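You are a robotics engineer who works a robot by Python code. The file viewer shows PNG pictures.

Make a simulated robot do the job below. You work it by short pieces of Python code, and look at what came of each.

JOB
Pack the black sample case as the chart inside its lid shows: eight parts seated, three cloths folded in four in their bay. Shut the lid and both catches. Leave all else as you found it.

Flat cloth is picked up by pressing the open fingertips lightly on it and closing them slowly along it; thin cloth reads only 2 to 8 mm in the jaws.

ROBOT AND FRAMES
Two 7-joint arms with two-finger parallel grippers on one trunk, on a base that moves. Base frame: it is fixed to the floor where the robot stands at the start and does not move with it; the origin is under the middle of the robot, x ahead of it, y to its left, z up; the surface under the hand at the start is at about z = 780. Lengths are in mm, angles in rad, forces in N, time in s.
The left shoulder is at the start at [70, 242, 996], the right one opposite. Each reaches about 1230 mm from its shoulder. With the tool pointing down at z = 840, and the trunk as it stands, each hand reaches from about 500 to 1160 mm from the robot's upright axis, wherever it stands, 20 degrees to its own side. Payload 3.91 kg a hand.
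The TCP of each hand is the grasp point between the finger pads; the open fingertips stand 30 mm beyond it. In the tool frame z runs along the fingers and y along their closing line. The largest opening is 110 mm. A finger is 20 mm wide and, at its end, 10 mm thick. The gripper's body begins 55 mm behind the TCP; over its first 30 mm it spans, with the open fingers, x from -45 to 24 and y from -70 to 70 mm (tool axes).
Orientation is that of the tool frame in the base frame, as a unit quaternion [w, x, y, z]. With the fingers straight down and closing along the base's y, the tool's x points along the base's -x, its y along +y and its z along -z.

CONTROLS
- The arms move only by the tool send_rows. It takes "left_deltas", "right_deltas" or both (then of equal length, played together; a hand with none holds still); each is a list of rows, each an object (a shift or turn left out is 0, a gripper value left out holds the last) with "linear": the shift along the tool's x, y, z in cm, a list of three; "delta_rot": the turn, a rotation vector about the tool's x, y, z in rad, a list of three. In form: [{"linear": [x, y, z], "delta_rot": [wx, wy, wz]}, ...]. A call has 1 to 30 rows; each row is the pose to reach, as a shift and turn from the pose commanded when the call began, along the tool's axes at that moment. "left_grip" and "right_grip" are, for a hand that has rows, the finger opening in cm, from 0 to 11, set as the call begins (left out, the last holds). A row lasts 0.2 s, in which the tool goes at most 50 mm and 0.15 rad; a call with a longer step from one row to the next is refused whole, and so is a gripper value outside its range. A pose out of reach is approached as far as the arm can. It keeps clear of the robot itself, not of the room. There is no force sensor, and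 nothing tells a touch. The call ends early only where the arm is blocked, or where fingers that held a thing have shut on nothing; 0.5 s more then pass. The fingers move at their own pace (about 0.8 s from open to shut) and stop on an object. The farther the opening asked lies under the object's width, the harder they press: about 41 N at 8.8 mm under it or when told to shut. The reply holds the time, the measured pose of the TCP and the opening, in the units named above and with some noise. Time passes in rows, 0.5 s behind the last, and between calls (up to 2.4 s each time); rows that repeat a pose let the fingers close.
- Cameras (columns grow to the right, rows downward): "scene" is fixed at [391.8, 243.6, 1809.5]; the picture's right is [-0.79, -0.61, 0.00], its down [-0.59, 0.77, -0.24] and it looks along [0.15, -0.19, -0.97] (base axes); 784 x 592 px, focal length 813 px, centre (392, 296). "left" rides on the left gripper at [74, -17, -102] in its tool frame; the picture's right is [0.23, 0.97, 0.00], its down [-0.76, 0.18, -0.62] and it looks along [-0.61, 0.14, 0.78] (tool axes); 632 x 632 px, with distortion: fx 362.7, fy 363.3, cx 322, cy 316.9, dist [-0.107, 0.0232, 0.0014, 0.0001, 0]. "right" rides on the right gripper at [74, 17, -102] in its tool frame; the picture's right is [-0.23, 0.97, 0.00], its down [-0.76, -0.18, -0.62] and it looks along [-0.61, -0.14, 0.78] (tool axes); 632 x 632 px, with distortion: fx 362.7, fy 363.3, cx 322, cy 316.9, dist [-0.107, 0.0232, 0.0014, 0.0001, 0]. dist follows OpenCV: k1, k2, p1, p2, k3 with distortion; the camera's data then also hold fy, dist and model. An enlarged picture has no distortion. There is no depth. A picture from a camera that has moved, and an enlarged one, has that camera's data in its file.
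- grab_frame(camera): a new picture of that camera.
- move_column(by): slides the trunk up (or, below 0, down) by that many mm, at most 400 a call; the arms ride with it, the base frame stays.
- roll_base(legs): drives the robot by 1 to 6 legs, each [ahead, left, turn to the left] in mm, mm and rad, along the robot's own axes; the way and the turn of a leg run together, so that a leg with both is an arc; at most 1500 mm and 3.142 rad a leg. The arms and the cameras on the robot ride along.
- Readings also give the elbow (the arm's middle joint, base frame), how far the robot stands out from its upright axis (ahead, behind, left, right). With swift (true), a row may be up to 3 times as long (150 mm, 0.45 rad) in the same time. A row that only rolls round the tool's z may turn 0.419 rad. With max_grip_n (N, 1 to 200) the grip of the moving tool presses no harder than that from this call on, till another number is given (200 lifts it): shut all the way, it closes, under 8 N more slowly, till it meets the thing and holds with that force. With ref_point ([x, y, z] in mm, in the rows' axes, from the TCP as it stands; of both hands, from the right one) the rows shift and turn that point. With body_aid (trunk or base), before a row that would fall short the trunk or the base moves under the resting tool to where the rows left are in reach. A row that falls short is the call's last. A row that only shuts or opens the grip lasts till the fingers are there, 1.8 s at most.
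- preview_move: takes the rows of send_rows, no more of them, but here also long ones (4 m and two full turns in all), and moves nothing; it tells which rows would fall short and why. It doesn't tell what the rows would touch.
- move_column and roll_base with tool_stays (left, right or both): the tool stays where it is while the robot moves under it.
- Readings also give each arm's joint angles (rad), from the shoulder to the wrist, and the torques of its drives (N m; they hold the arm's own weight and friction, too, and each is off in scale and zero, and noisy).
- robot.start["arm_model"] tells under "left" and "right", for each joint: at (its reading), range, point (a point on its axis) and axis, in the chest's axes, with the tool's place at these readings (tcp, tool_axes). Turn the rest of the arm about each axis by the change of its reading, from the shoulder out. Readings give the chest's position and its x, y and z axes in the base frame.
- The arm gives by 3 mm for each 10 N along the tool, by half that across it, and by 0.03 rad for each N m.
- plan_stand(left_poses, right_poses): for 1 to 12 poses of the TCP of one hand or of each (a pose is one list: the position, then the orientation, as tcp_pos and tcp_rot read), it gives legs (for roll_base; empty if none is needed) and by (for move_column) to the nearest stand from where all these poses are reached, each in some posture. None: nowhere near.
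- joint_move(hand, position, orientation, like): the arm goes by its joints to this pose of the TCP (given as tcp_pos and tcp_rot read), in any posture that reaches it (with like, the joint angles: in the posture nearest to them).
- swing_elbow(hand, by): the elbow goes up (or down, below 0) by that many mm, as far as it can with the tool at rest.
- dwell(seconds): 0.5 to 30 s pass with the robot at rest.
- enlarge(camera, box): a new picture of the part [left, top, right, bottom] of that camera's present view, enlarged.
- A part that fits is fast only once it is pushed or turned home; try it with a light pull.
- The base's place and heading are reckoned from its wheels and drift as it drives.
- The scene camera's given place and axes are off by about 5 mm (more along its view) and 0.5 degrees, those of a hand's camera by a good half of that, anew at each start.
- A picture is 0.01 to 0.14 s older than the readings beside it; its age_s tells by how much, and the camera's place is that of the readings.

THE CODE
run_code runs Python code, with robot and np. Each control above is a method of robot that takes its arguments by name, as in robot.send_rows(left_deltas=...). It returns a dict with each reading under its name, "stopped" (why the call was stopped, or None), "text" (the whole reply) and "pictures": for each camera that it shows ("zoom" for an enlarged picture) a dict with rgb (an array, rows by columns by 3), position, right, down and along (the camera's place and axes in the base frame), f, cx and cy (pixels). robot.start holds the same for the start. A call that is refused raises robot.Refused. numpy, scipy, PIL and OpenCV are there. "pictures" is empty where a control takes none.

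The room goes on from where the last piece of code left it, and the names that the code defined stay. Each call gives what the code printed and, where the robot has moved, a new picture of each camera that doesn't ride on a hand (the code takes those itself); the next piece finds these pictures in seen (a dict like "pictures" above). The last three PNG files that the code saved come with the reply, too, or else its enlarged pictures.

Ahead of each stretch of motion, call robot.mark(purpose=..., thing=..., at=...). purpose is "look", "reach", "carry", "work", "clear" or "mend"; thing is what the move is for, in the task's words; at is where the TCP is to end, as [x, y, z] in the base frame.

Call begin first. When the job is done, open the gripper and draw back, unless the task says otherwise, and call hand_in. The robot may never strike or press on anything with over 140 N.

Request:
begin()

```text
The code runs in /workdir/runs/start0.
clock: 0.0
left_tcp_pos: [468.1, 621.3, 1001.4]
left_tcp_rot: [-0.001, 0.0, 1.0, 0.0]
left_grip_width: 110.0
left_joint angles: [-0.97, 1.44, 1.461, 2.115, 1.763, -2.019, 0.461]
left_joint torques: [12.44, 20.4, 15.32, -3.72, -0.12, -0.44, 0.44]
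left_elbow: [45.0, 783.0, 973.0]
right_tcp_pos: [775.5, 21.6, 1065.9]
right_tcp_rot: [0.0, 0.0, 1.0, 0.0]
right_grip_width: 110.0
right_joint angles: [1.963, 0.412, -1.607, 1.567, 1.925, -1.686, 1.171]
right_joint torques: [52.96, -6.8, 18.53, -8.25, 0.55, -0.95, -0.27]
right_elbow: [542.0, -425.0, 1190.0]
trunk travel left (down, up): [-441.0, 499.0]
robot x, y, heading: [-0.1, 1.6, 0.001]
stands out: [830.0, 270.0, 870.0, 500.0]
chest position: [7.4, 3.9, 995.0]
chest axes: [[1.0, -0.0002, -0.0074], [0.0002, 1.0, -0.0039], [0.0074, 0.0039, 1.0]]
at 0 s; pictures: scene
```

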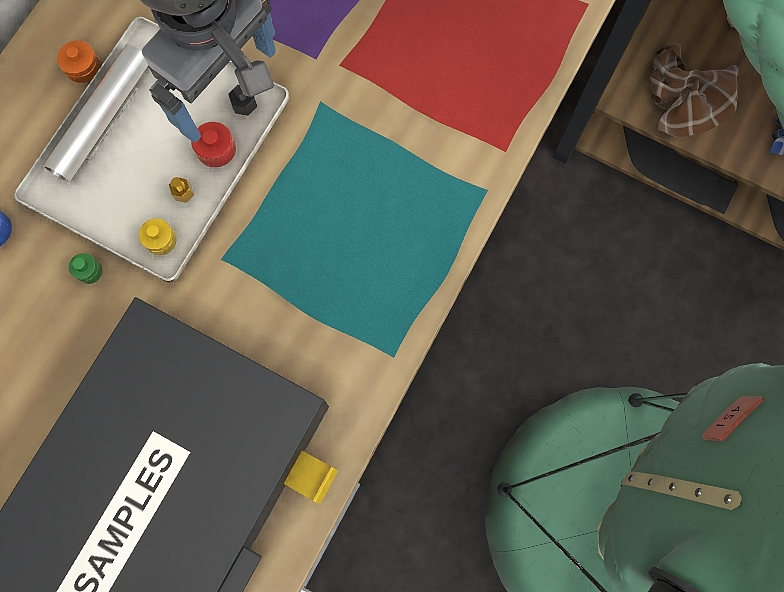

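```python
import numpy as np, cv2, json
from PIL import Image
print(robot.start.keys())
for k,v in robot.start.items():
    if k not in('pictures','text'): print(k, v)
print({k:(v if k!='rgb' else v.shape) for k,v in robot.start['pictures']['scene'].items()})
for c in ['left','right']:
    r=robot.grab_frame(camera=c)
    p=r['pictures'][c]
    print({k:(v if k!='rgb' else v.shape) for k,v in p.items()})
    Image.fromarray(p['rgb']).save(f'{c}0.png')
```

```text
dict_keys(['stopped', 'text', 'clock', 'left_tcp_pos', 'left_tcp_rot', 'left_grip_width', 'left_joint angles', 'left_joint torques', 'left_elbow', 'right_tcp_pos', 'right_tcp_rot', 'right_grip_width', 'right_joint angles', 'right_joint torques', 'right_elbow', 'trunk travel left (down, up)', 'robot x, y, heading', 'stands out', 'chest position', 'chest axes', 'pictures', 'arm_model'])
stopped None
clock 0.0
left_tcp_pos [468.1, 621.3, 1001.4]
left_tcp_rot [-0.001, 0.0, 1.0, 0.0]
left_grip_width 110.0
left_joint angles [-0.97, 1.44, 1.461, 2.115, 1.763, -2.019, 0.461]
left_joint torques [12.44, 20.4, 15.32, -3.72, -0.12, -0.44, 0.44]
left_elbow [45.0, 783.0, 973.0]
right_tcp_pos [775.5, 21.6, 1065.9]
right_tcp_rot [0.0, 0.0, 1.0, 0.0]
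right_grip_width 110.0
right_joint angles [1.963, 0.412, -1.607, 1.567, 1.925, -1.686, 1.171]
right_joint torques [52.96, -6.8, 18.53, -8.25, 0.55, -0.95, -0.27]
right_elbow [542.0, -425.0, 1190.0]
trunk travel left (down, up) [-441.0, 499.0]
robot x, y, heading [-0.1, 1.6, 0.001]
stands out [830.0, 270.0, 870.0, 500.0]
chest position [7.4, 3.9, 995.0]
chest axes [[1.0, -0.0002, -0.0074], [0.0002, 1.0, -0.0039], [0.0074, 0.0039, 1.0]]
arm_model {'left': {'at': [-0.97005, 1.44007, 1.46032, 2.11447, 1.76348, -2.01935, 0.46024], 'range': [[-1.15192, 2.96706], [-0.40143, 2.56563], [-2.56563, 2.56563], [0.03491, 2.51327], [-2.86234, 2.86234], [-2.00713, 2.00713], [-3.00197, 3.00197]], 'point': [[62.6, 152.0, 1.8], [62.6, 238.6, 2.1], [45.3, 399.5, -9.3], [37.1, 779.7, -18.5], [178.5, 749.1, 58.9], [450.5, 612.1, 208.7], [451.2, 612.5, 153.7]], 'axis': [[0.0, -1.0, -0.0039], [0.5714, 0.0032, -0.8207], [0.1069, -0.9918, 0.0706], [0.4782, -0.0109, -0.8782], [-0.8013, 0.4038, -0.4414], [-0.4444, -0.8958, -0.0127], [-0.0133, -0.0076, 0.9999]], 'slides': [False, False, False, False, False, False, False], 'tcp': [453.0, 613.5, 18.7], 'tool_axes': [[-0.9999, 0.0004, -0.0133], [0.0003, 1.0, 0.0076], [0.0133, 0.0076, -0.9999]]}, 'right': {'at': [1.96297, 0.41137, -1.60745, 1.56783, 1.92562, -1.68529, 1.17024], 'range': [[-1.15192, 2.96706], [-0.40143, 2.56563], [-2.56563, 2.56563], [0.03491, 2.51327], [-2.86234, 2.86234], [-2.00713, 2.00713], [-3.00197, 3.00197]], 'point': [[62.6, -159.8, 0.6], [62.6, -246.4, 0.2], [199.6, -311.5, 57.8], [533.5, -429.4, 196.9], [626.2, -298.3, 230.2], [756.9, 12.1, 273.0], [757.7, 12.5, 218.0]], 'axis': [[0.0, -1.0, -0.0039], [0.389, 0.0036, -0.9212], [0.8444, -0.4012, 0.355], [-0.3752, 0.03, 0.9264], [0.3848, 0.9143, 0.1262], [0.9211, -0.3891, 0.0106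], [0.0145, 0.0071, -0.9999]], 'slides': [False, False, False, False, False, False, False], 'tcp': [759.6, 13.4, 83.1], 'tool_axes': [[-0.9999, -0.0008, -0.0145], [-0.0009, 1.0, 0.0071], [0.0145, 0.0071, -0.9999]]}}
{'position': array([ 391.8,  243.6, 1809.5]), 'right': array([-0.7926, -0.6097,  0.    ]), 'down': array([-0.5912,  0.7686, -0.2444]), 'along': array([ 0.149 , -0.1937, -0.9697]), 'f': 813.3, 'cx': 392.0, 'cy': 296.0, 'age_s': 0.089, 'rgb': (592, 784, 3)}
{'position': array([ 394.3,  604.5, 1104.4]), 'right': array([-2.270e-01,  9.739e-01,  3.000e-04]), 'down': array([0.7619, 0.1774, 0.6228]), 'along': array([ 0.6065,  0.1416, -0.7823]), 'f': 362.7, 'cx': 322.0, 'cy': 316.9, 'fy': 363.3, 'dist': array([-1.07e-01,  2.32e-02,  1.40e-03,  1.00e-04,  0.00e+00]), 'model': 'radial', 'age_s': 0.078, 'rgb': (632, 632, 3)}
{'position': array([ 701.5,   39.5, 1168. ]), 'right': array([ 2.260e-01,  9.741e-01, -3.000e-04]), 'down': array([ 0.7615, -0.1764,  0.6236]), 'along': array([ 0.6074, -0.1412, -0.7818]), 'f': 362.7, 'cx': 322.0, 'cy': 316.9, 'fy': 363.3, 'dist': array([-1.07e-01,  2.32e-02,  1.40e-03,  1.00e-04,  0.00e+00]), 'model': 'radial', 'age_s': 0.07, 'rgb': (632, 632, 3)}
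at 0 s; pictures: left0.png, right0.png
```

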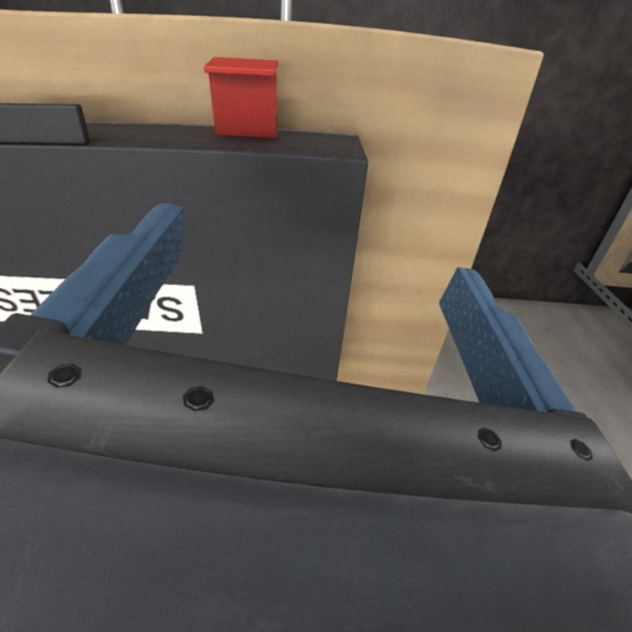

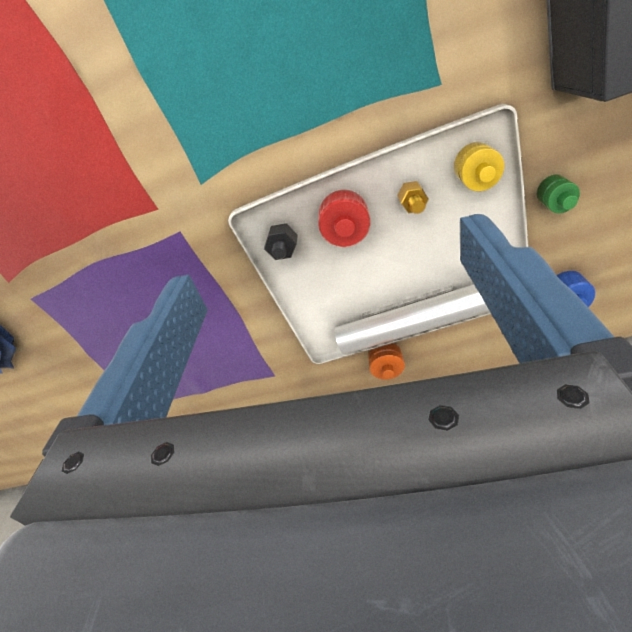

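```python
from scipy.spatial.transform import Rotation as Rot
def ray(p,u,v):
    fy=p.get('fy',p['f'])
    if 'dist' in p and p['dist'] is not None:
        K=np.array([[p['f'],0,p['cx']],[0,fy,p['cy']],[0,0,1.]])
        xy=cv2.undistortPointsIter(np.array([[[u,v]]],float),K,np.array(p['dist'],float),None,None,(3,50,1e-9))[0,0]
    else: xy=np.array([(u-p['cx'])/p['f'],(v-p['cy'])/fy])
    d=xy[0]*np.array(p['right'])+xy[1]*np.array(p['down'])+np.array(p['along'])
    return np.array(p['position'],float),d/np.linalg.norm(d)
def onz(p,u,v,z):
    o,d=ray(p,u,v); return o+d*(z-o[2])/d[2]
def proj(p,X):
    X=np.atleast_2d(np.array(X,float))-p['position']
    x=X@p['right']/(X@p['along']); y=X@p['down']/(X@p['along'])
    if 'dist' in p and p['dist'] is not None:
        k1,k2,p1,p2,k3=p['dist']; r2=x*x+y*y; s=1+k1*r2+k2*r2*r2+k3*r2**3
        x,y=x*s+2*p1*x*y+p2*(r2+2*x*x), y*s+p1*(r2+2*y*y)+2*p2*x*y
    return np.stack([p['cx']+p['f']*x,p['cy']+p.get('fy',p['f'])*y],-1).squeeze()
def tri(*obs):
    A=np.zeros((3,3));b=np.zeros(3);R=[]
    for p,u,v in obs:
        o,d=ray(p,u,v);M=np.eye(3)-np.outer(d,d);A+=M;b+=M@o;R.append((o,M))
    X=np.linalg.solve(A,b)
    return X.round(1),[round(float(np.linalg.norm(M@(X-o))),1) for o,M in R]
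def grab(c): return robot.grab_frame(camera=c)['pictures'][c]
def zoom(c,box): return robot.enlarge(camera=c,box=box)['pictures']['zoom']
def save(p,n): Image.fromarray(p['rgb'] if isinstance(p,dict) else p).save(n+'.png')
def ortho(p,x0,x1,y0,y1,z,s=2.0,grid=50):
    # top view: up=+x, left=+y
    H=int((x1-x0)*s);W=int((y1-y0)*s)
    xs=x1-(np.arange(H)+.5)/s; ys=y1-(np.arange(W)+.5)/s
    X=np.stack(np.meshgrid(xs,ys,indexing='ij'),-1).reshape(-1,2)
    X=np.c_[X,np.full(len(X),z)]
    uv=proj(p,X)
    rel=X-p['position']; dep=rel@p['along']
    bad=(dep<=0)|(np.hypot(rel@p['right'],rel@p['down'])>1.6*dep)
    uv[bad]=-10
    uv=uv.reshape(H,W,2).astype(np.float32)
    im=cv2.remap(p['rgb'],uv[...,0],uv[...,1],cv2.INTER_CUBIC)
    if grid:
        im=im.copy()
        for x in np.arange(np.ceil(x0/grid)*grid,x1,grid):
            r=int((x1-x)*s); ov=im.copy(); cv2.line(ov,(0,r),(W,r),(255,255,255),1); im=cv2.addWeighted(ov,.3,im,.7,0); cv2.putText(im,str(int(x)),(2,r-2),0,.4,(255,255,0),1)
        for y in np.arange(np.ceil(y0/grid)*grid,y1,grid):
            c=int((y1-y)*s); ov=im.copy(); cv2.line(ov,(c,0),(c,H),(255,255,255),1); im=cv2.addWeighted(ov,.3,im,.7,0); cv2.putText(im,str(int(y)),(c+2,12),0,.4,(255,255,0),1)
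    return im
S0=grab('scene');L0=grab('left');R0=grab('right')
print('teal c',tri((S0,321,101),(R0,202,184)),tri((S0,222,259),(R0,441,84)))
print('red',tri((S0,340,66),(R0,158,210)),'purple',tri((S0,316,58),(R0,181,232)))
print('case top', tri((S0,136,297),(R0,604,100)))
for n,a,b in [('yel',(155,231),(487,173)),('red',(212,137),(344,228)),('green',(83,263),(566,200)),('orange',(74,54),(388,373)),('brass',(179,185),(416,202))]:
    print(n,tri((S0,*a),(R0,*b)))
save(ortho(S0,300,1100,-500,750,780,s=0.9),'o1')
save(ortho(R0,300,1100,-500,750,780,s=0.9),'o2')
save(ortho(L0,300,1100,-100,950,780,s=0.9),'o3')
```

```text
teal c (array([ 794.5, -117.1,  786.2]), [3.9, 3.9]) (array([752.8, 136.9, 797.3]), [0.4, 0.4])
red (array([ 813.6, -184.3,  770.1]), [1.9, 1.9]) purple (array([ 852.3, -177.5,  757.7]), [3.5, 3.5])
case top (array([776.4, 242.6, 869.8]), [0.7, 0.7])
yel (array([828.6, 164.4, 837.8]), [0.1, 0.1])
red (array([848.1,  26.7, 852.6]), [0.4, 0.4])
green (array([876.3, 250.5, 826.9]), [0.8, 0.8])
orange (array([1087.7,   43. ,  824.5]), [1.7, 1.7])
brass (array([846.5,  98.7, 833. ]), [1.2, 1.2])
at 0 s; pictures: o1.png, o2.png, o3.png
```

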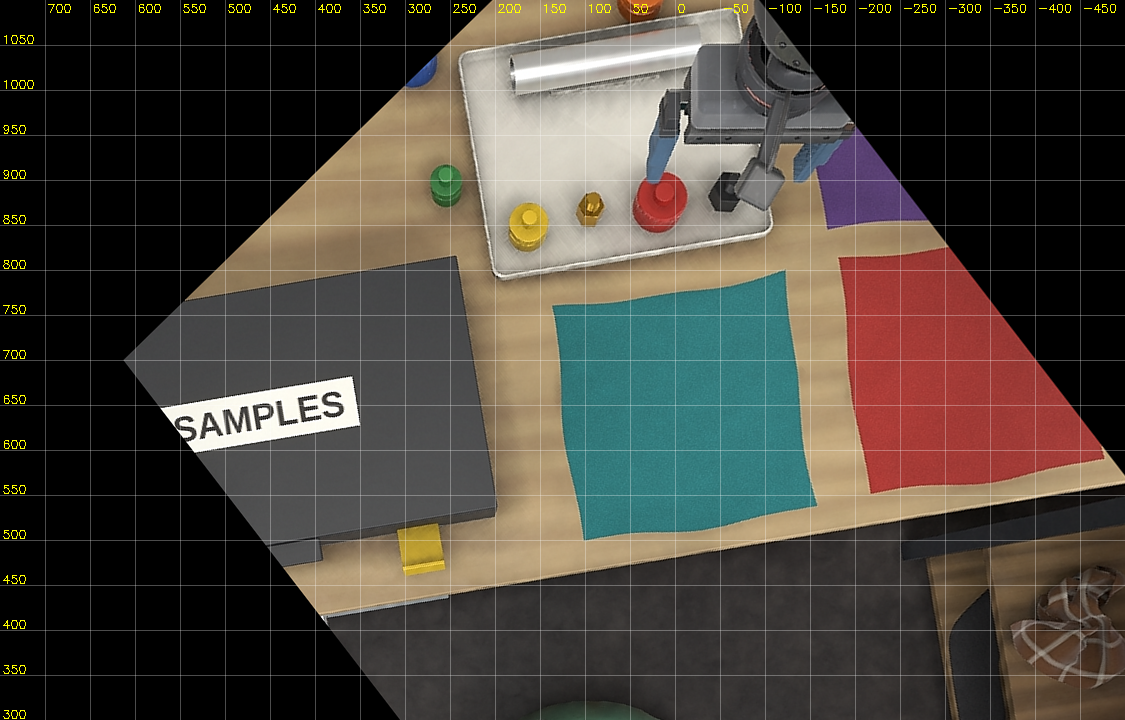

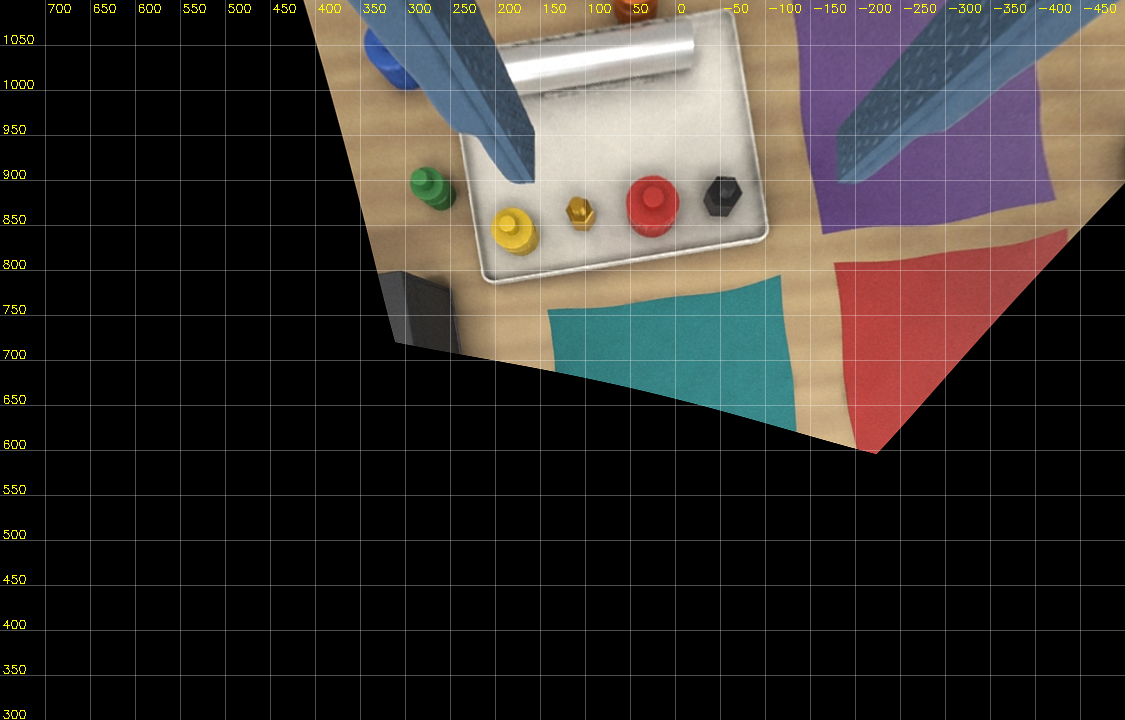

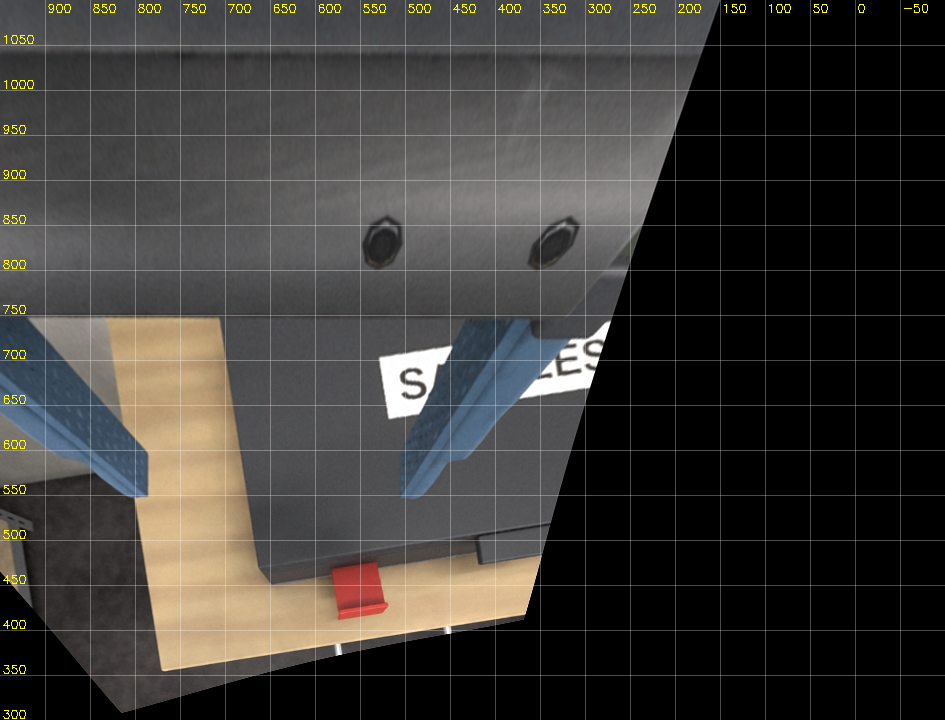

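```python
Z1=zoom('scene',[200,380,400,592]); save(Z1,'z1')
Z2=zoom('left',[150,20,390,200]); save(Z2,'z2')
Z3=zoom('left',[0,40,180,220]); save(Z3,'z3')
print({k:(v if k!='rgb' else v.shape) for k,v in Z1.items()})
print({k:(v if k!='rgb' else v.shape) for k,v in Z2.items()})
```

```text
{'position': array([ 391.8,  243.6, 1809.5]), 'right': array([-0.7926, -0.6097,  0.    ]), 'down': array([-0.5912,  0.7686, -0.2444]), 'along': array([ 0.149 , -0.1937, -0.9697]), 'f': 2271.0, 'cx': 648.9, 'cy': -234.6, 'age_s': 0.089, 'rgb': (592, 784, 3)}
{'position': array([ 394.3,  604.5, 1104.4]), 'right': array([-2.270e-01,  9.739e-01,  3.000e-04]), 'down': array([0.7619, 0.1774, 0.6228]), 'along': array([ 0.6065,  0.1416, -0.7823]), 'f': 872.3, 'cx': 455.2, 'cy': 851.3, 'age_s': 0.078, 'rgb': (632, 632, 3)}
at 0 s; pictures: z1.png, z2.png, z3.png
```

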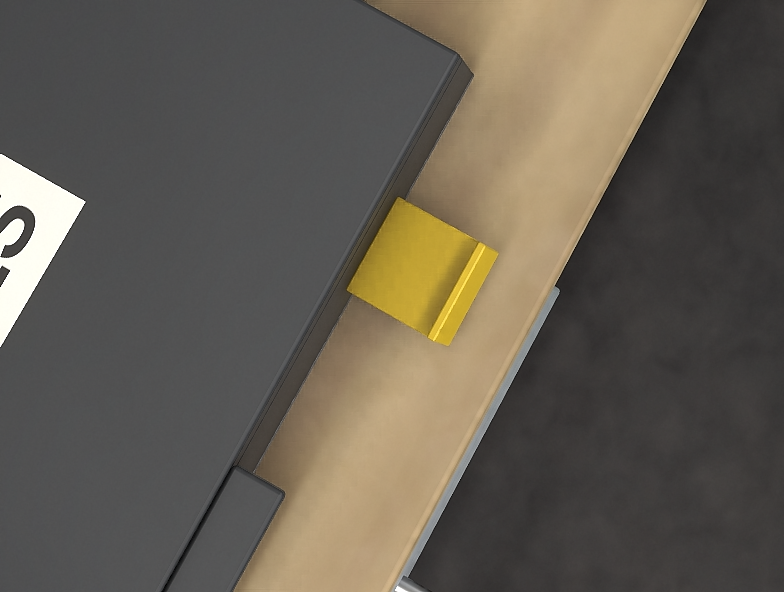

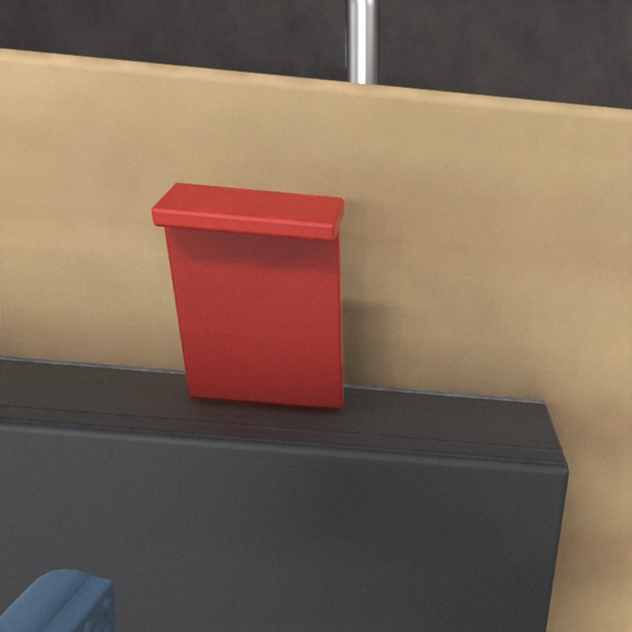

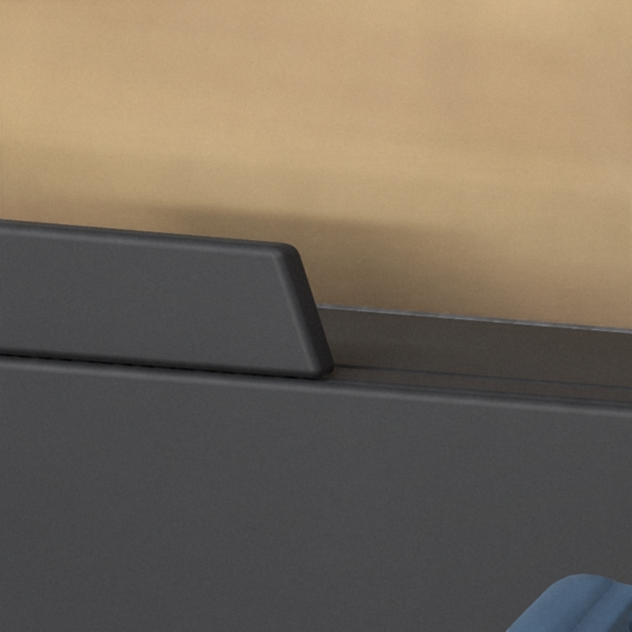

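```python
def vert(p,b,t,z=780):
    B=onz(p,*b,z); o,d=ray(p,*t)
    s=np.dot((B-o)[:2],d[:2])/np.dot(d[:2],d[:2]); T=o+s*d
    return B.round(1),T.round(1)
print(vert(Z2,(545,402),(567,465)))
print(vert(Z1,(473,75),(458,53)))
Z4=zoom('scene',[0,400,200,592]); save(Z4,'z4')
Z5=zoom('left',[80,240,240,400]); save(Z5,'z5')
Z6=zoom('right',[500,0,632,132]); save(Z6,'z6')
for z in (850,855,860,865,870):
    print(z,'FR',onz(Z1,458,53,z).round(1),'FL',onz(Z2,567,465,z).round(1),'BR',onz(S0,136,297,z).round(1),onz(R0,604,100,z).round(1))
    print('   tab', onz(Z1,237,466,z).round(1),onz(Z1,284,493,z).round(1),onz(Z3,328,376,z).round(1),onz(Z3,294,246,z).round(1))
```

```text
(array([450.4, 648.8, 780. ]), array([450.6, 648.5, 856.4]))
(array([525. , 200.8, 780. ]), array([525. , 200.9, 862.2]))
850 FR [526.8 200.3 850. ] FL [452.  649.7 850. ] BR [785.3 242.8 850. ] [780.7 255.8 850. ]
   tab [493.1 385.  850. ] [471.4 381.4 850. ] [480.3 460.3 850. ] [455.8 458.2 850. ]
855 FR [526.1 200.6 855. ] FL [450.9 648.8 855. ] BR [783.2 242.8 855. ] [779.5 252.4 855. ]
   tab [492.6 384.2 855. ] [471.  380.7 855. ] [478.6 463.2 855. ] [454.5 461.1 855. ]
860 FR [525.4 200.8 860. ] FL [449.7 647.9 860. ] BR [781.2 242.8 860. ] [778.2 249.  860. ]
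   tab [492.1 383.5 860. ] [470.6 380.  860. ] [476.9 466.  860. ] [453.3 463.9 860. ]
865 FR [524.7 201.  865. ] FL [448.6 647.  865. ] BR [779.1 242.8 865. ] [777.  245.6 865. ]
   tab [491.5 382.8 865. ] [470.2 379.3 865. ] [475.3 468.8 865. ] [452.1 466.8 865. ]
870 FR [524.  201.2 870. ] FL [447.5 646.1 870. ] BR [777.1 242.8 870. ] [775.7 242.2 870. ]
   tab [491. 382. 870.] [469.7 378.5 870. ] [473.6 471.7 870. ] [450.9 469.7 870. ]
at 0 s; pictures: z4.png, z5.png, z6.png
```

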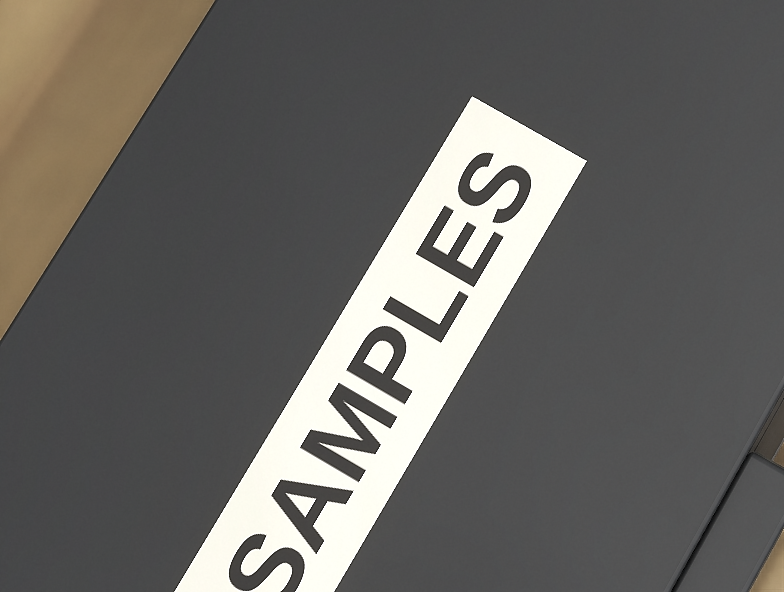

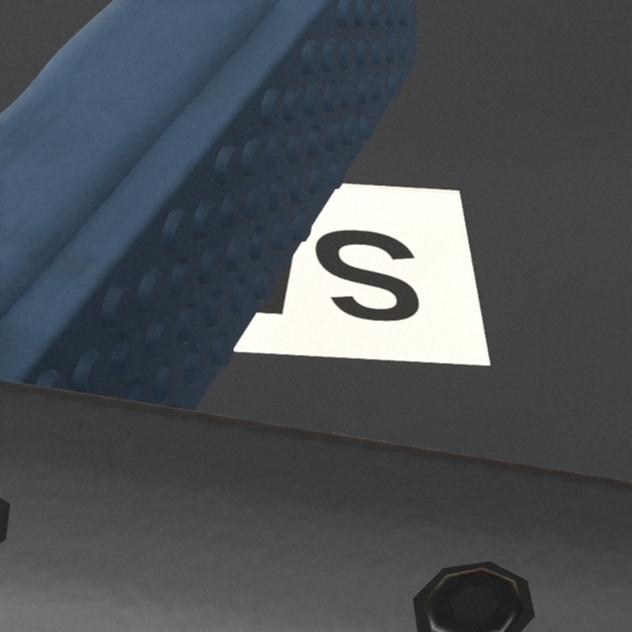

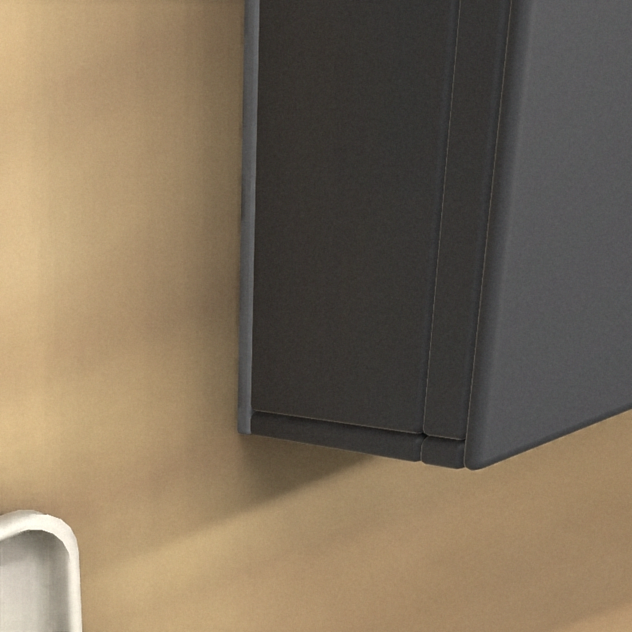

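```python
print(vert(Z6,(238,432),(421,461)))
print(vert(Z6,(238,432),(465,467)))
print(vert(Z6,(238,432),(476,469)))
Z4=zoom('scene',[40,520,140,592]); save(Z4,'z4')
Z7=zoom('right',[220,90,632,400]); save(Z7,'z7')
Z8=zoom('scene',[0,0,320,300]); save(Z8,'z8')
```

```text
(array([779.4, 248.6, 780. ]), array([779.2, 248.7, 846.2]))
(array([779.4, 248.6, 780. ]), array([779. , 248.8, 858.9]))
(array([779.4, 248.6, 780. ]), array([779. , 248.7, 862. ]))
at 0 s; pictures: z4.png, z7.png, z8.png
```

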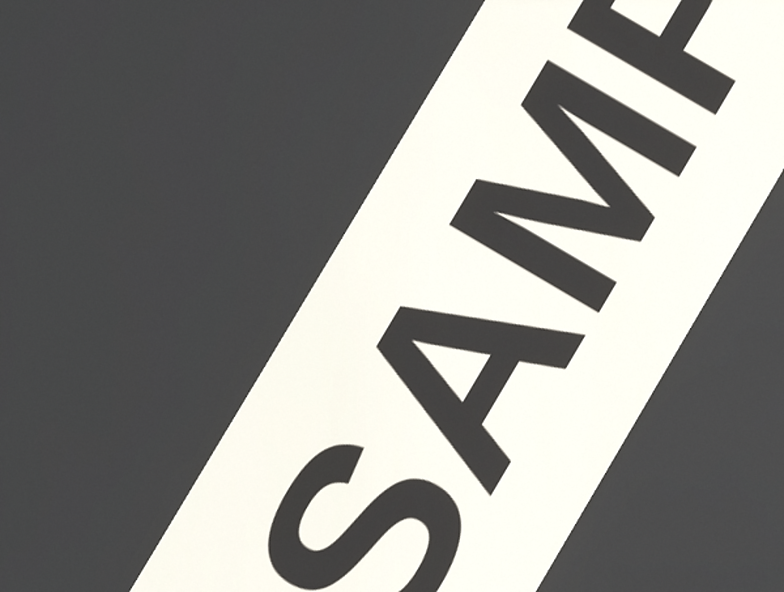

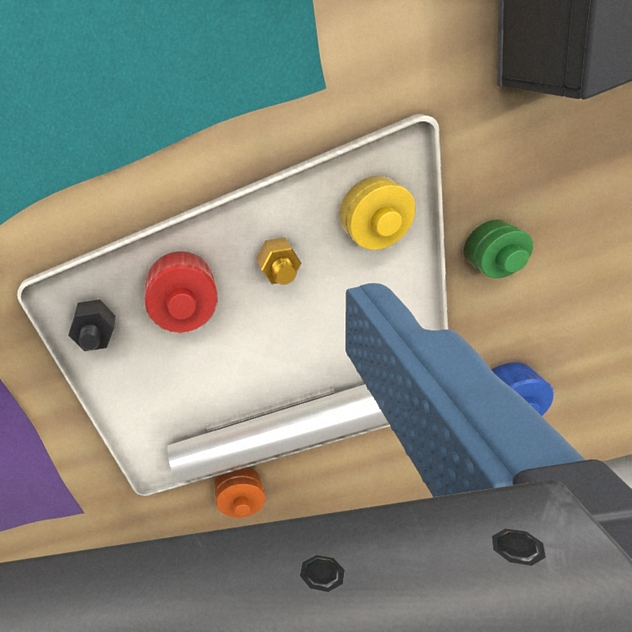

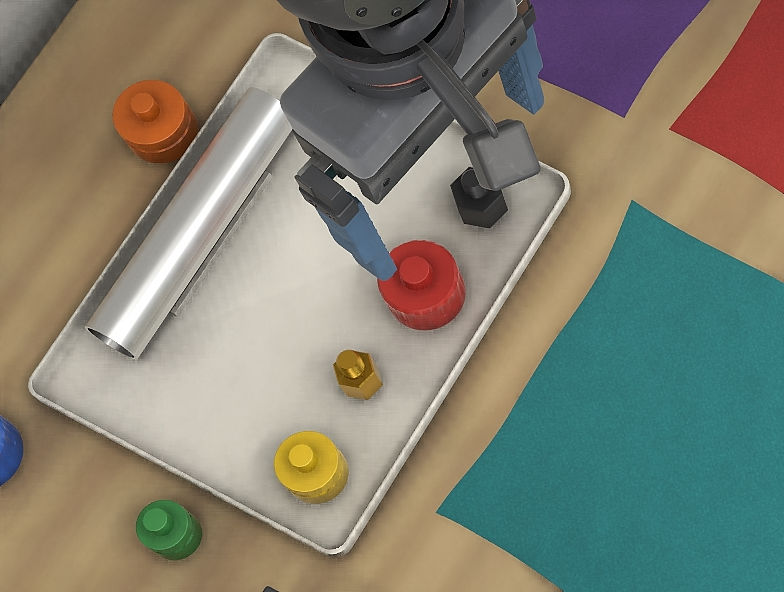

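```python
from scipy.spatial.transform import Slerp
D=np.deg2rad
RD=Rot.from_matrix(np.diag([-1.,1,-1]))
def ori(yaw=0,pitch=0,roll=0):
    # pitch>0: fingers lean ahead; roll>0: fingers lean to the left
    return Rot.from_euler('z',D(yaw))*Rot.from_euler('y',-D(pitch))*Rot.from_euler('x',D(roll))*RD
def q2r(q): return Rot.from_quat([q[1],q[2],q[3],q[0]])
def r2q(r): q=r.as_quat(); return [float(q[3]),float(q[0]),float(q[1]),float(q[2])]
last=robot.grab_frame(camera='scene')
print(last.keys())
CMD={h:(np.array(robot.start[h+'_tcp_pos']),q2r(robot.start[h+'_tcp_rot'])) for h in('left','right')}
def meas(h,r=None):
    r=r or last; return np.array(r[h+'_tcp_pos']),q2r(r[h+'_tcp_rot'])
def torows(h,poses,base=None):
    p0,r0=base or CMD[h]
    return [{'linear':(r0.inv().apply(np.array(p)-p0)/10).tolist(),'delta_rot':(r0.inv()*r).as_rotvec().tolist()} for p,r in poses]
def dense(way,blend=0):
    # way: list of (pos,rot); returns finely sampled path with rounded corners
    P=[np.array(w[0],float) for w in way];Rr=[w[1] for w in way]
    def li(a,b,t): return (a[0]+(b[0]-a[0])*t, a[1]*Rot.from_rotvec((a[1].inv()*b[1]).as_rotvec()*t))
    W=list(zip(P,Rr));out=[W[0]];cur=W[0]
    for i in range(1,len(W)):
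        b=blend[i-1] if isinstance(blend,(list,tuple)) and i<len(W)-1 else (blend if not isinstance(blend,(list,tuple)) else 0)
        if i<len(W)-1 and b>0:
            l1=max(np.linalg.norm(P[i]-P[i-1]),1e-6);l2=max(np.linalg.norm(P[i+1]-P[i]),1e-6)
            a=li(W[i],W[i-1],min(b/l1,.5));c=li(W[i],W[i+1],min(b/l2,.5))
            out+=[li(cur,a,t) for t in np.linspace(0,1,30)[1:]]
            out+=[li(li(a,W[i],t),li(W[i],c,t),t) for t in np.linspace(0,1,20)[1:]];cur=c
        else:
            out+=[li(cur,W[i],t) for t in np.linspace(0,1,30)[1:]];cur=W[i]
    return out
def cost(path,v,w):
    c=[max(np.linalg.norm(b[0]-a[0])/v,(a[1].inv()*b[1]).magnitude()/w,1e-9) for a,b in zip(path[:-1],path[1:])]
    return np.r_[0,np.cumsum(c)]
def sample(path,v=45,w=.135,n=None,ease=(1.5,2.5)):
    s=cost(path,v,w);L=s[-1]
    a,b=ease
    if n is None: n=max(1,int(np.ceil(L+(a+b)/2)))
    t=np.linspace(0,n,n*20+1)
    sp=np.minimum(1,np.minimum((t+1e-3)/max(a,1e-6),(n-t+1e-3)/max(b,1e-6)))
    u=np.r_[0,np.cumsum((sp[1:]+sp[:-1])/2)];u=u/u[-1]*L
    out=[]
    for k in range(1,n+1):
        x=u[k*20];i=min(max(np.searchsorted(s,x)-1,0),len(path)-2);f=np.clip((x-s[i])/(s[i+1]-s[i]),0,1)
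        A,B=path[i],path[i+1]
        out.append((A[0]+(B[0]-A[0])*f,A[1]*Rot.from_rotvec((A[1].inv()*B[1]).as_rotvec()*f)))
    return out
def plan(h,way,v=45,w=.135,blend=40,n=None,ease=(1.5,2.5),start=None):
    return sample(dense([start or CMD[h]]+list(way),blend),v,w,n,ease)
def status(r=None,hs=('left','right')):
    r=r or last
    for h in hs:
        p,q=meas(h,r)
        print(h,p,'err',(p-CMD[h][0]).round(1),'rerr',round((CMD[h][1].inv()*q).magnitude(),3),'grip',r[h+'_grip_width'],'q',np.round(r[h+'_joint angles'],2),'elb',r[h+'_elbow'])
def run(left=None,right=None,lg=None,rg=None,quiet=False,**kw):
    global last
    P={'left':left,'right':right};P={h:list(x) for h,x in P.items() if x}
    n=max(len(x) for x in P.values())
    for h in P: P[h]+= [P[h][-1]]*(n-len(P[h]))
    k=int(np.ceil(n/30));cuts=np.linspace(0,n,k+1).round().astype(int)
    for a,b in zip(cuts[:-1],cuts[1:]):
        args=dict(kw)
        for h in P: args[h+'_deltas']=torows(h,P[h][a:b])
        if lg is not None and a==0: args['left_grip']=lg/10
        if rg is not None and a==0: args['right_grip']=rg/10
        last=robot.send_rows(**args)
        if last['stopped']:
            print('STOPPED',last['stopped'],last['text'])
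            for h in P: CMD[h]=meas(h)
            return False
        for h in P: CMD[h]=(np.array(P[h][b-1][0],float),P[h][b-1][1])
    if not quiet: status(hs=tuple(P))
    return True
def prev(left=None,right=None):
    a={}
    if left: a['left_deltas']=torows('left',left)
    if right: a['right_deltas']=torows('right',right)
    r=robot.preview_move(**a); print(r['text']); return r
CY=9.5
CO=np.array([525.,201,0]);CU=np.array([np.cos(D(CY)),np.sin(D(CY)),0]);CV=np.array([-CU[1],CU[0],0])
def cw(d,w,z): return CO+CU*d+CV*w+np.array([0,0,z])
def wc(X): X=np.array(X)-CO; return np.array([X@CU,X@CV,X[2]]).round(1)
for z in(856,859,862): print([wc(x) for x in (onz(Z1,237,466,z),onz(Z1,284,493,z),onz(Z3,328,376,z),onz(Z3,294,246,z),onz(Z2,567,465,z),onz(S0,136,297,z))])
def lidpose(th,pitch,P=(-14,856),H=(258,846),w=226,tip=22):
    rd,rz=P[0]-H[0],P[1]-H[1];c,s=np.cos(D(th)),np.sin(D(th))
    X=cw(H[0]+rd*c+rz*s,w,H[1]-rd*s+rz*c);r=ori(CY,pitch)
    return X-r.apply([0,0,tip]),r
way=[lidpose(0,45,tip=70),lidpose(0,45)]+[lidpose(t,45-t*.5) for t in range(10,111,10)]
r=prev(left=way)
```

```text
dict_keys(['stopped', 'text', 'taken', 'pictures'])
[array([ -1.8, 186. , 856. ]), array([-23.7, 186. , 856. ]), array([ -2.7, 266.8, 856. ]), array([-26.7, 268.7, 856. ]), array([5.000e-01, 4.537e+02, 8.560e+02]), array([261.2,  -1.3, 856. ])]
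[array([ -2.2, 185.6, 859. ]), array([-24. , 185.6, 859. ]), array([ -3.4, 268.7, 859. ]), array([-27.1, 270.6, 859. ]), array([-2.000e-01,  4.533e+02,  8.590e+02]), array([259.9,  -1.1, 859. ])]
[array([ -2.6, 185.2, 862. ]), array([-24.4, 185.2, 862. ]), array([ -4.1, 270.5, 862. ]), array([-27.6, 272.4, 862. ]), array([ -1. , 452.9, 862. ]), array([258.7,  -0.9, 862. ])]
left hand would fall short: row 1, 2, 3, 4 (row 1: joint 4 at its end (1 is at the shoulder); short by 95.0 mm and 0.314 rad; another posture of the arm reaches the last pose; with body_aid the robot looks for a place from which the rows are in reach)
at 0 s; pictures: scene
```

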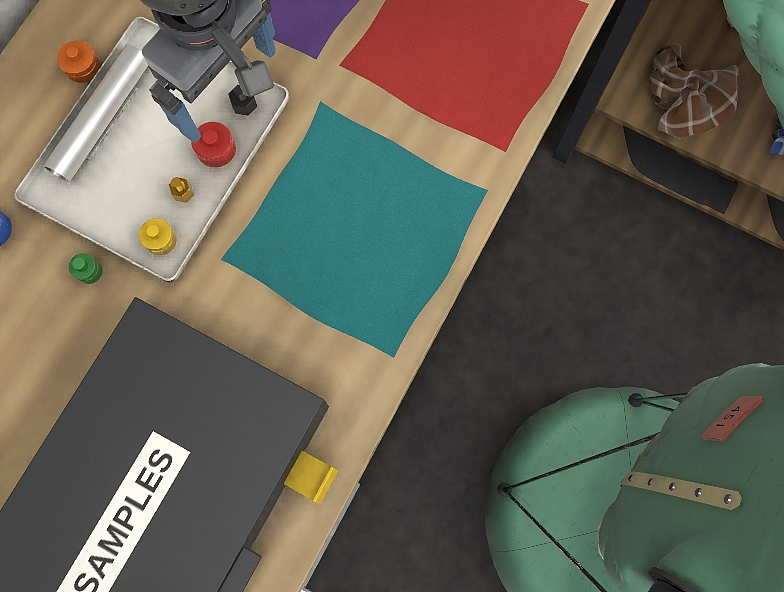

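```python
last=robot.start
AM=robot.start['arm_model']
def fk(h,q,chest=None,full=False):
    m=AM[h];R=np.eye(3);t=np.zeros(3);pts=[];axs=[]
    for i in range(7):
        a=np.array(m['axis'][i]);a=a/np.linalg.norm(a);p=np.array(m['point'][i])
        pts.append(R@p+t);axs.append(R@a)
        Ri=Rot.from_rotvec(a*(q[i]-m['at'][i])).as_matrix()
        t=t+R@(p-Ri@p);R=R@Ri
    P=R@np.array(m['tcp'])+t;T=R@np.array(m['tool_axes']).T
    cp,ca=chest if chest else (np.array(last['chest position']),np.array(last['chest axes']).T)
    if full: return ca@P+cp,ca@T,np.array(pts)@ca.T+cp,np.array(axs)@ca.T
    return ca@P+cp,ca@T
for h in('left','right'):
    P,T,pts,axs=fk(h,last[h+'_joint angles'],full=True);print(P.round(1),last[h+'_tcp_pos']);print(pts.round(0))
def ik(h,pose,q0,dz=0,shift=(0,0),it=80):
    m=AM[h];rg=np.array(m['range']);q=np.clip(np.array(q0,float),rg[:,0],rg[:,1])
    ch=(np.array(last['chest position'])+[shift[0],shift[1],dz],np.array(last['chest axes']).T)
    for k in range(it):
        P,T,pts,axs=fk(h,q,ch,True)
        e=np.r_[(pose[0]-P)/300,(pose[1]*Rot.from_matrix(T).inv()).as_rotvec()]
        if np.linalg.norm(e)<1e-3:break
        J=np.r_[np.cross(axs,P-pts).T/300,axs.T]
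        w=np.ones(7)
        for _ in range(3):
            dq=w*((J*w).T@np.linalg.solve((J*w)@(J*w).T+.003*np.eye(6),e))
            bad=((q>=rg[:,1]-1e-3)&(dq>0))|((q<=rg[:,0]+1e-3)&(dq<0))
            if not bad.any():break
            w[bad]=0
        dq*=min(1,.3/max(abs(dq).max(),1e-9))
        q=np.clip(q+dq,rg[:,0],rg[:,1])
    return q,np.linalg.norm(e),pts
tests={'tab45':('left',lidpose(0,45,tip=40)),'tab25':('left',lidpose(0,25,tip=40)),'tab0':('left',lidpose(0,0,tip=40)),'lid100':('left',lidpose(100,0)),
'caseFR':('left',(cw(40,50,830),ori(CY))),'caseFL':('left',(cw(40,400,830),ori(CY))),'RcaseFL':('right',(cw(40,400,830),ori(CY))),'RcaseBL':('right',(cw(200,400,830),ori(CY))),
'tealFL':('left',(np.array([510,90,808]),ori(CY))),'tealFR':('right',(np.array([545,-150,808]),ori(CY))),
'orange':('right',(np.array([1088,43,830]),ori(CY))),'blue':('right',(np.array([1020,290,830]),ori(CY))),'purpleB':('right',(np.array([1120,-380,808]),ori(CY))),'purpleBL':('left',(np.array([1090,-130,808]),ori(CY)))}
for n,(h,ps) in tests.items():
    s=n.ljust(9)
    for dz in(0,100,200,300):
        q,e,pts=ik(h,ps,last[h+'_joint angles'],dz)
        s+=f' | {e:.3f} q4 {q[3]:.2f} q6 {q[5]:.2f} ez {pts[3,2]:.0f}'
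    print(s)
```

```text
[ 460.6  617.3 1008.2] [468.1, 621.3, 1001.4]
[[  70.  156.  996.]
 [  70.  242.  996.]
 [  53.  403.  984.]
 [  44.  784.  973.]
 [ 186.  753. 1050.]
 [ 459.  617. 1198.]
 [ 460.  617. 1143.]]
[ 768.1   16.8 1072.9] [775.5, 21.6, 1065.9]
[[  70. -156.  996.]
 [  70. -243.  996.]
 [ 207. -308. 1053.]
 [ 542. -425. 1190.]
 [ 635. -294. 1222.]
 [ 767.   16. 1263.]
 [ 767.   16. 1208.]]
tab45     | 0.310 q4 2.51 q6 -1.31 ez 953 | 0.298 q4 2.51 q6 -1.12 ez 1018 | 0.183 q4 2.51 q6 -1.01 ez 1117 | 0.000 q4 2.50 q6 -1.07 ez 1195
tab25     | 0.110 q4 2.51 q6 -1.53 ez 987 | 0.128 q4 2.51 q6 -1.35 ez 1075 | 0.065 q4 2.51 q6 -1.19 ez 1169 | 0.001 q4 2.46 q6 -1.04 ez 1288
tab0      | 0.000 q4 2.39 q6 -1.70 ez 1017 | 0.000 q4 2.41 q6 -1.54 ez 1103 | 0.000 q4 2.38 q6 -1.35 ez 1202 | 0.000 q4 2.31 q6 -1.11 ez 1319
lid100    | 0.000 q4 1.44 q6 -1.88 ez 1162 | 0.000 q4 1.54 q6 -1.75 ez 1229 | 0.000 q4 1.61 q6 -1.59 ez 1306 | 0.001 q4 1.64 q6 -1.40 ez 1402
caseFR    | 0.000 q4 2.32 q6 -1.40 ez 1099 | 0.000 q4 2.30 q6 -1.20 ez 1203 | 0.000 q4 2.25 q6 -0.94 ez 1321 | 0.033 q4 2.17 q6 -0.57 ez 1451
caseFL    | 0.000 q4 2.15 q6 -1.68 ez 966 | 0.000 q4 2.14 q6 -1.50 ez 1058 | 0.001 q4 2.09 q6 -1.30 ez 1160 | 0.001 q4 2.00 q6 -1.04 ez 1279
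RcaseFL   | 0.465 q4 1.21 q6 -1.53 ez 1096 | 0.361 q4 1.24 q6 -1.54 ez 1105 | 0.507 q4 1.14 q6 -1.67 ez 1057 | 0.352 q4 1.12 q6 -1.54 ez 1110
RcaseBL   | 0.502 q4 0.95 q6 -1.48 ez 1064 | 0.595 q4 0.90 q6 -1.39 ez 995 | 0.621 q4 0.87 q6 -1.37 ez 1024 | 0.605 q4 0.82 q6 -1.43 ez 1119
tealFL    | 0.001 q4 2.36 q6 -1.23 ez 1159 | 0.000 q4 2.34 q6 -1.01 ez 1265 | 0.178 q4 2.33 q6 -0.79 ez 1359 | 0.396 q4 2.30 q6 -0.61 ez 1455
tealFR    | 0.000 q4 2.32 q6 -1.45 ez 1058 | 0.000 q4 2.30 q6 -1.35 ez 1113 | 0.000 q4 2.24 q6 -1.25 ez 1165 | 0.001 q4 2.13 q6 -1.15 ez 1214
orange    | 0.049 q4 0.37 q6 -1.54 ez 1005 | 0.057 q4 0.37 q6 -1.45 ez 1054 | 0.098 q4 0.33 q6 -1.37 ez 1102 | 0.178 q4 0.03 q6 -1.29 ez 1161
blue      | 0.315 q4 0.37 q6 -1.53 ez 1006 | 0.320 q4 0.37 q6 -1.44 ez 1053 | 0.288 q4 0.39 q6 -1.34 ez 1103 | 0.231 q4 0.19 q6 -1.21 ez 1158
purpleB   | 0.070 q4 0.07 q6 -1.56 ez 1006 | 0.087 q4 0.09 q6 -1.46 ez 1058 | 0.132 q4 0.11 q6 -1.35 ez 1111 | 0.201 q4 0.12 q6 -1.23 ez 1165
purpleBL  | 1.111 q4 1.62 q6 -0.82 ez 1171 | 1.206 q4 1.71 q6 -0.71 ez 1267 | 1.328 q4 1.73 q6 -0.61 ez 1364 | 1.479 q4 1.77 q6 -0.54 ez 1462
at 0 s; pictures: none, as the robot has not moved
```

```python
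pre=lidpose(0,6,tip=70)
way=[pre,lidpose(0,6)]+[lidpose(t,6-t*.06) for t in range(10,111,10)]
r=prev(left=way)
if 'short' not in r['text'].replace('none would fall short',''):
    robot.mark(purpose='reach',thing='lid of the sample case',at=pre[0].tolist())
    run(left=plan('left',[(pre[0]+[0,15,45],pre[1]),pre]))
    L1=grab('left');save(L1,'l1')
    uv=proj(L1,cw(-14,226,856));print(uv)
    ZL1=zoom('left',[int(uv[0]-150),int(uv[1]-150),int(uv[0]+150),int(uv[1]+150)]);save(ZL1,'zl1')
```

```text
every row is in reach
left [466.  420.  927.5] err [-0.7 -0.4  1.9] rerr 0.005 grip 110.0 q [-0.83  1.6   1.16  2.45  1.74 -1.71  1.07] elb [116.0, 782.0, 1018.0]
[321.39781443 220.48387252]
at 3 s; pictures: scene, l1.png, zl1.png
```

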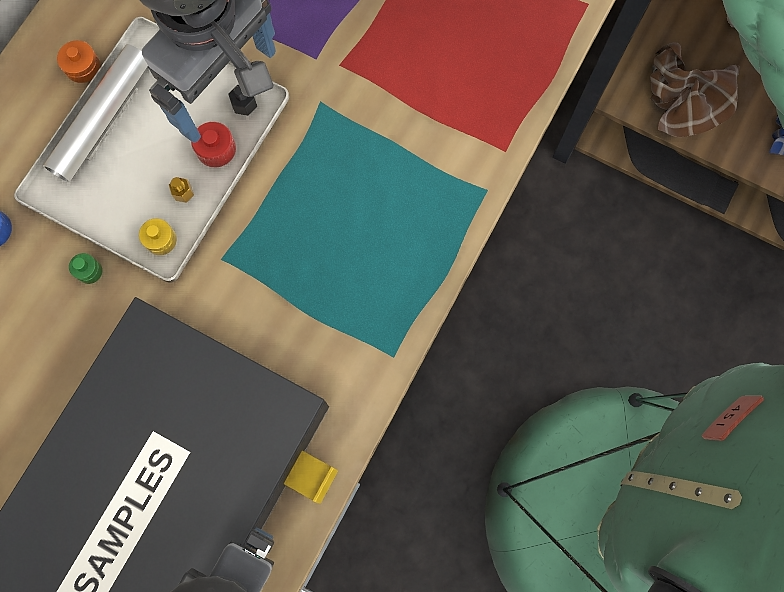

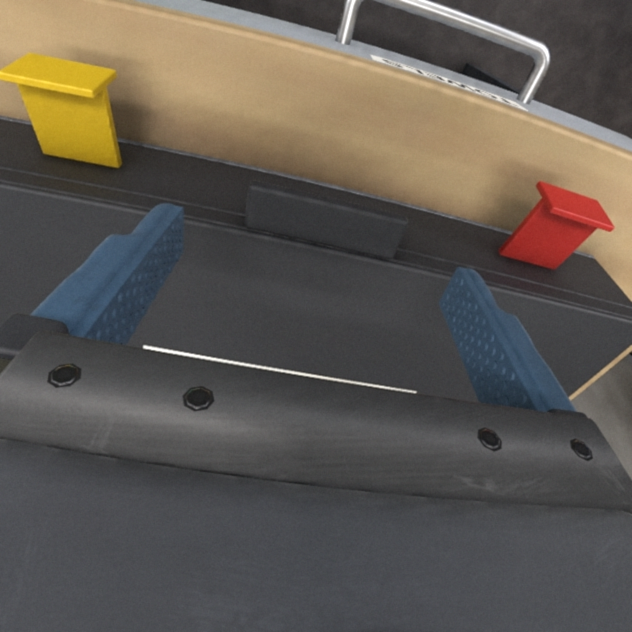

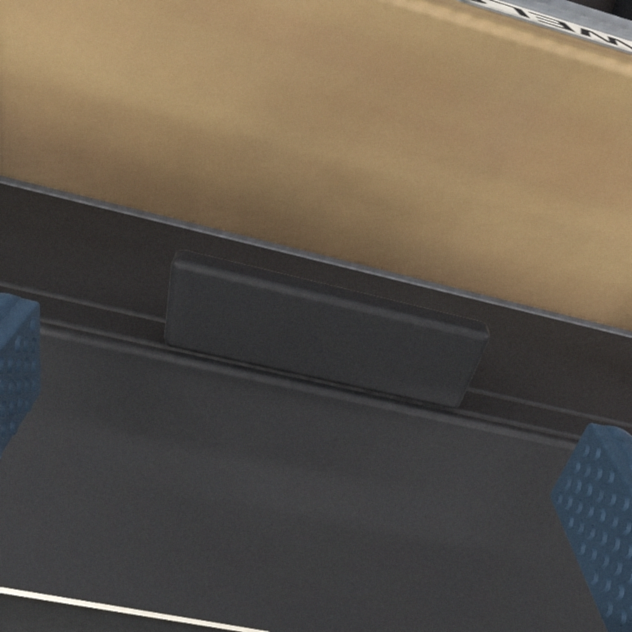

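```python
def bright(p,g=0.55): return (255*(p['rgb']/255.)**g).astype(np.uint8)
ZL2=zoom('left',[340,190,430,280]);save(np.clip(ZL2['rgb']*2.8,0,255).astype(np.uint8),'zl2')
ZL3=zoom('left',[220,160,310,250]);save(np.clip(ZL3['rgb']*2.8,0,255).astype(np.uint8),'zl3')
ZL4=zoom('left',[480,160,630,310]);save(ZL4,'zl4')
for a,b in [((ZL1,486,336),(Z3,294,250)),((ZL1,461,404),(Z3,326,374)),((ZL1,174,262),(Z1,283,493)),((ZL1,166,343),(Z1,238,467))]:
    X,e=tri(a,b);print(wc(X),e)
```

```text
[-25.1 268.5 857.1] [1.1, 1.1]
[ -4.  268.7 859.5] [0.1, 0.1]
[-22.6 187.2 852. ] [0.6, 0.6]
[ -1.8 187.1 855.6] [1.0, 1.0]
at 3 s; pictures: zl2.png, zl3.png, zl4.png
```

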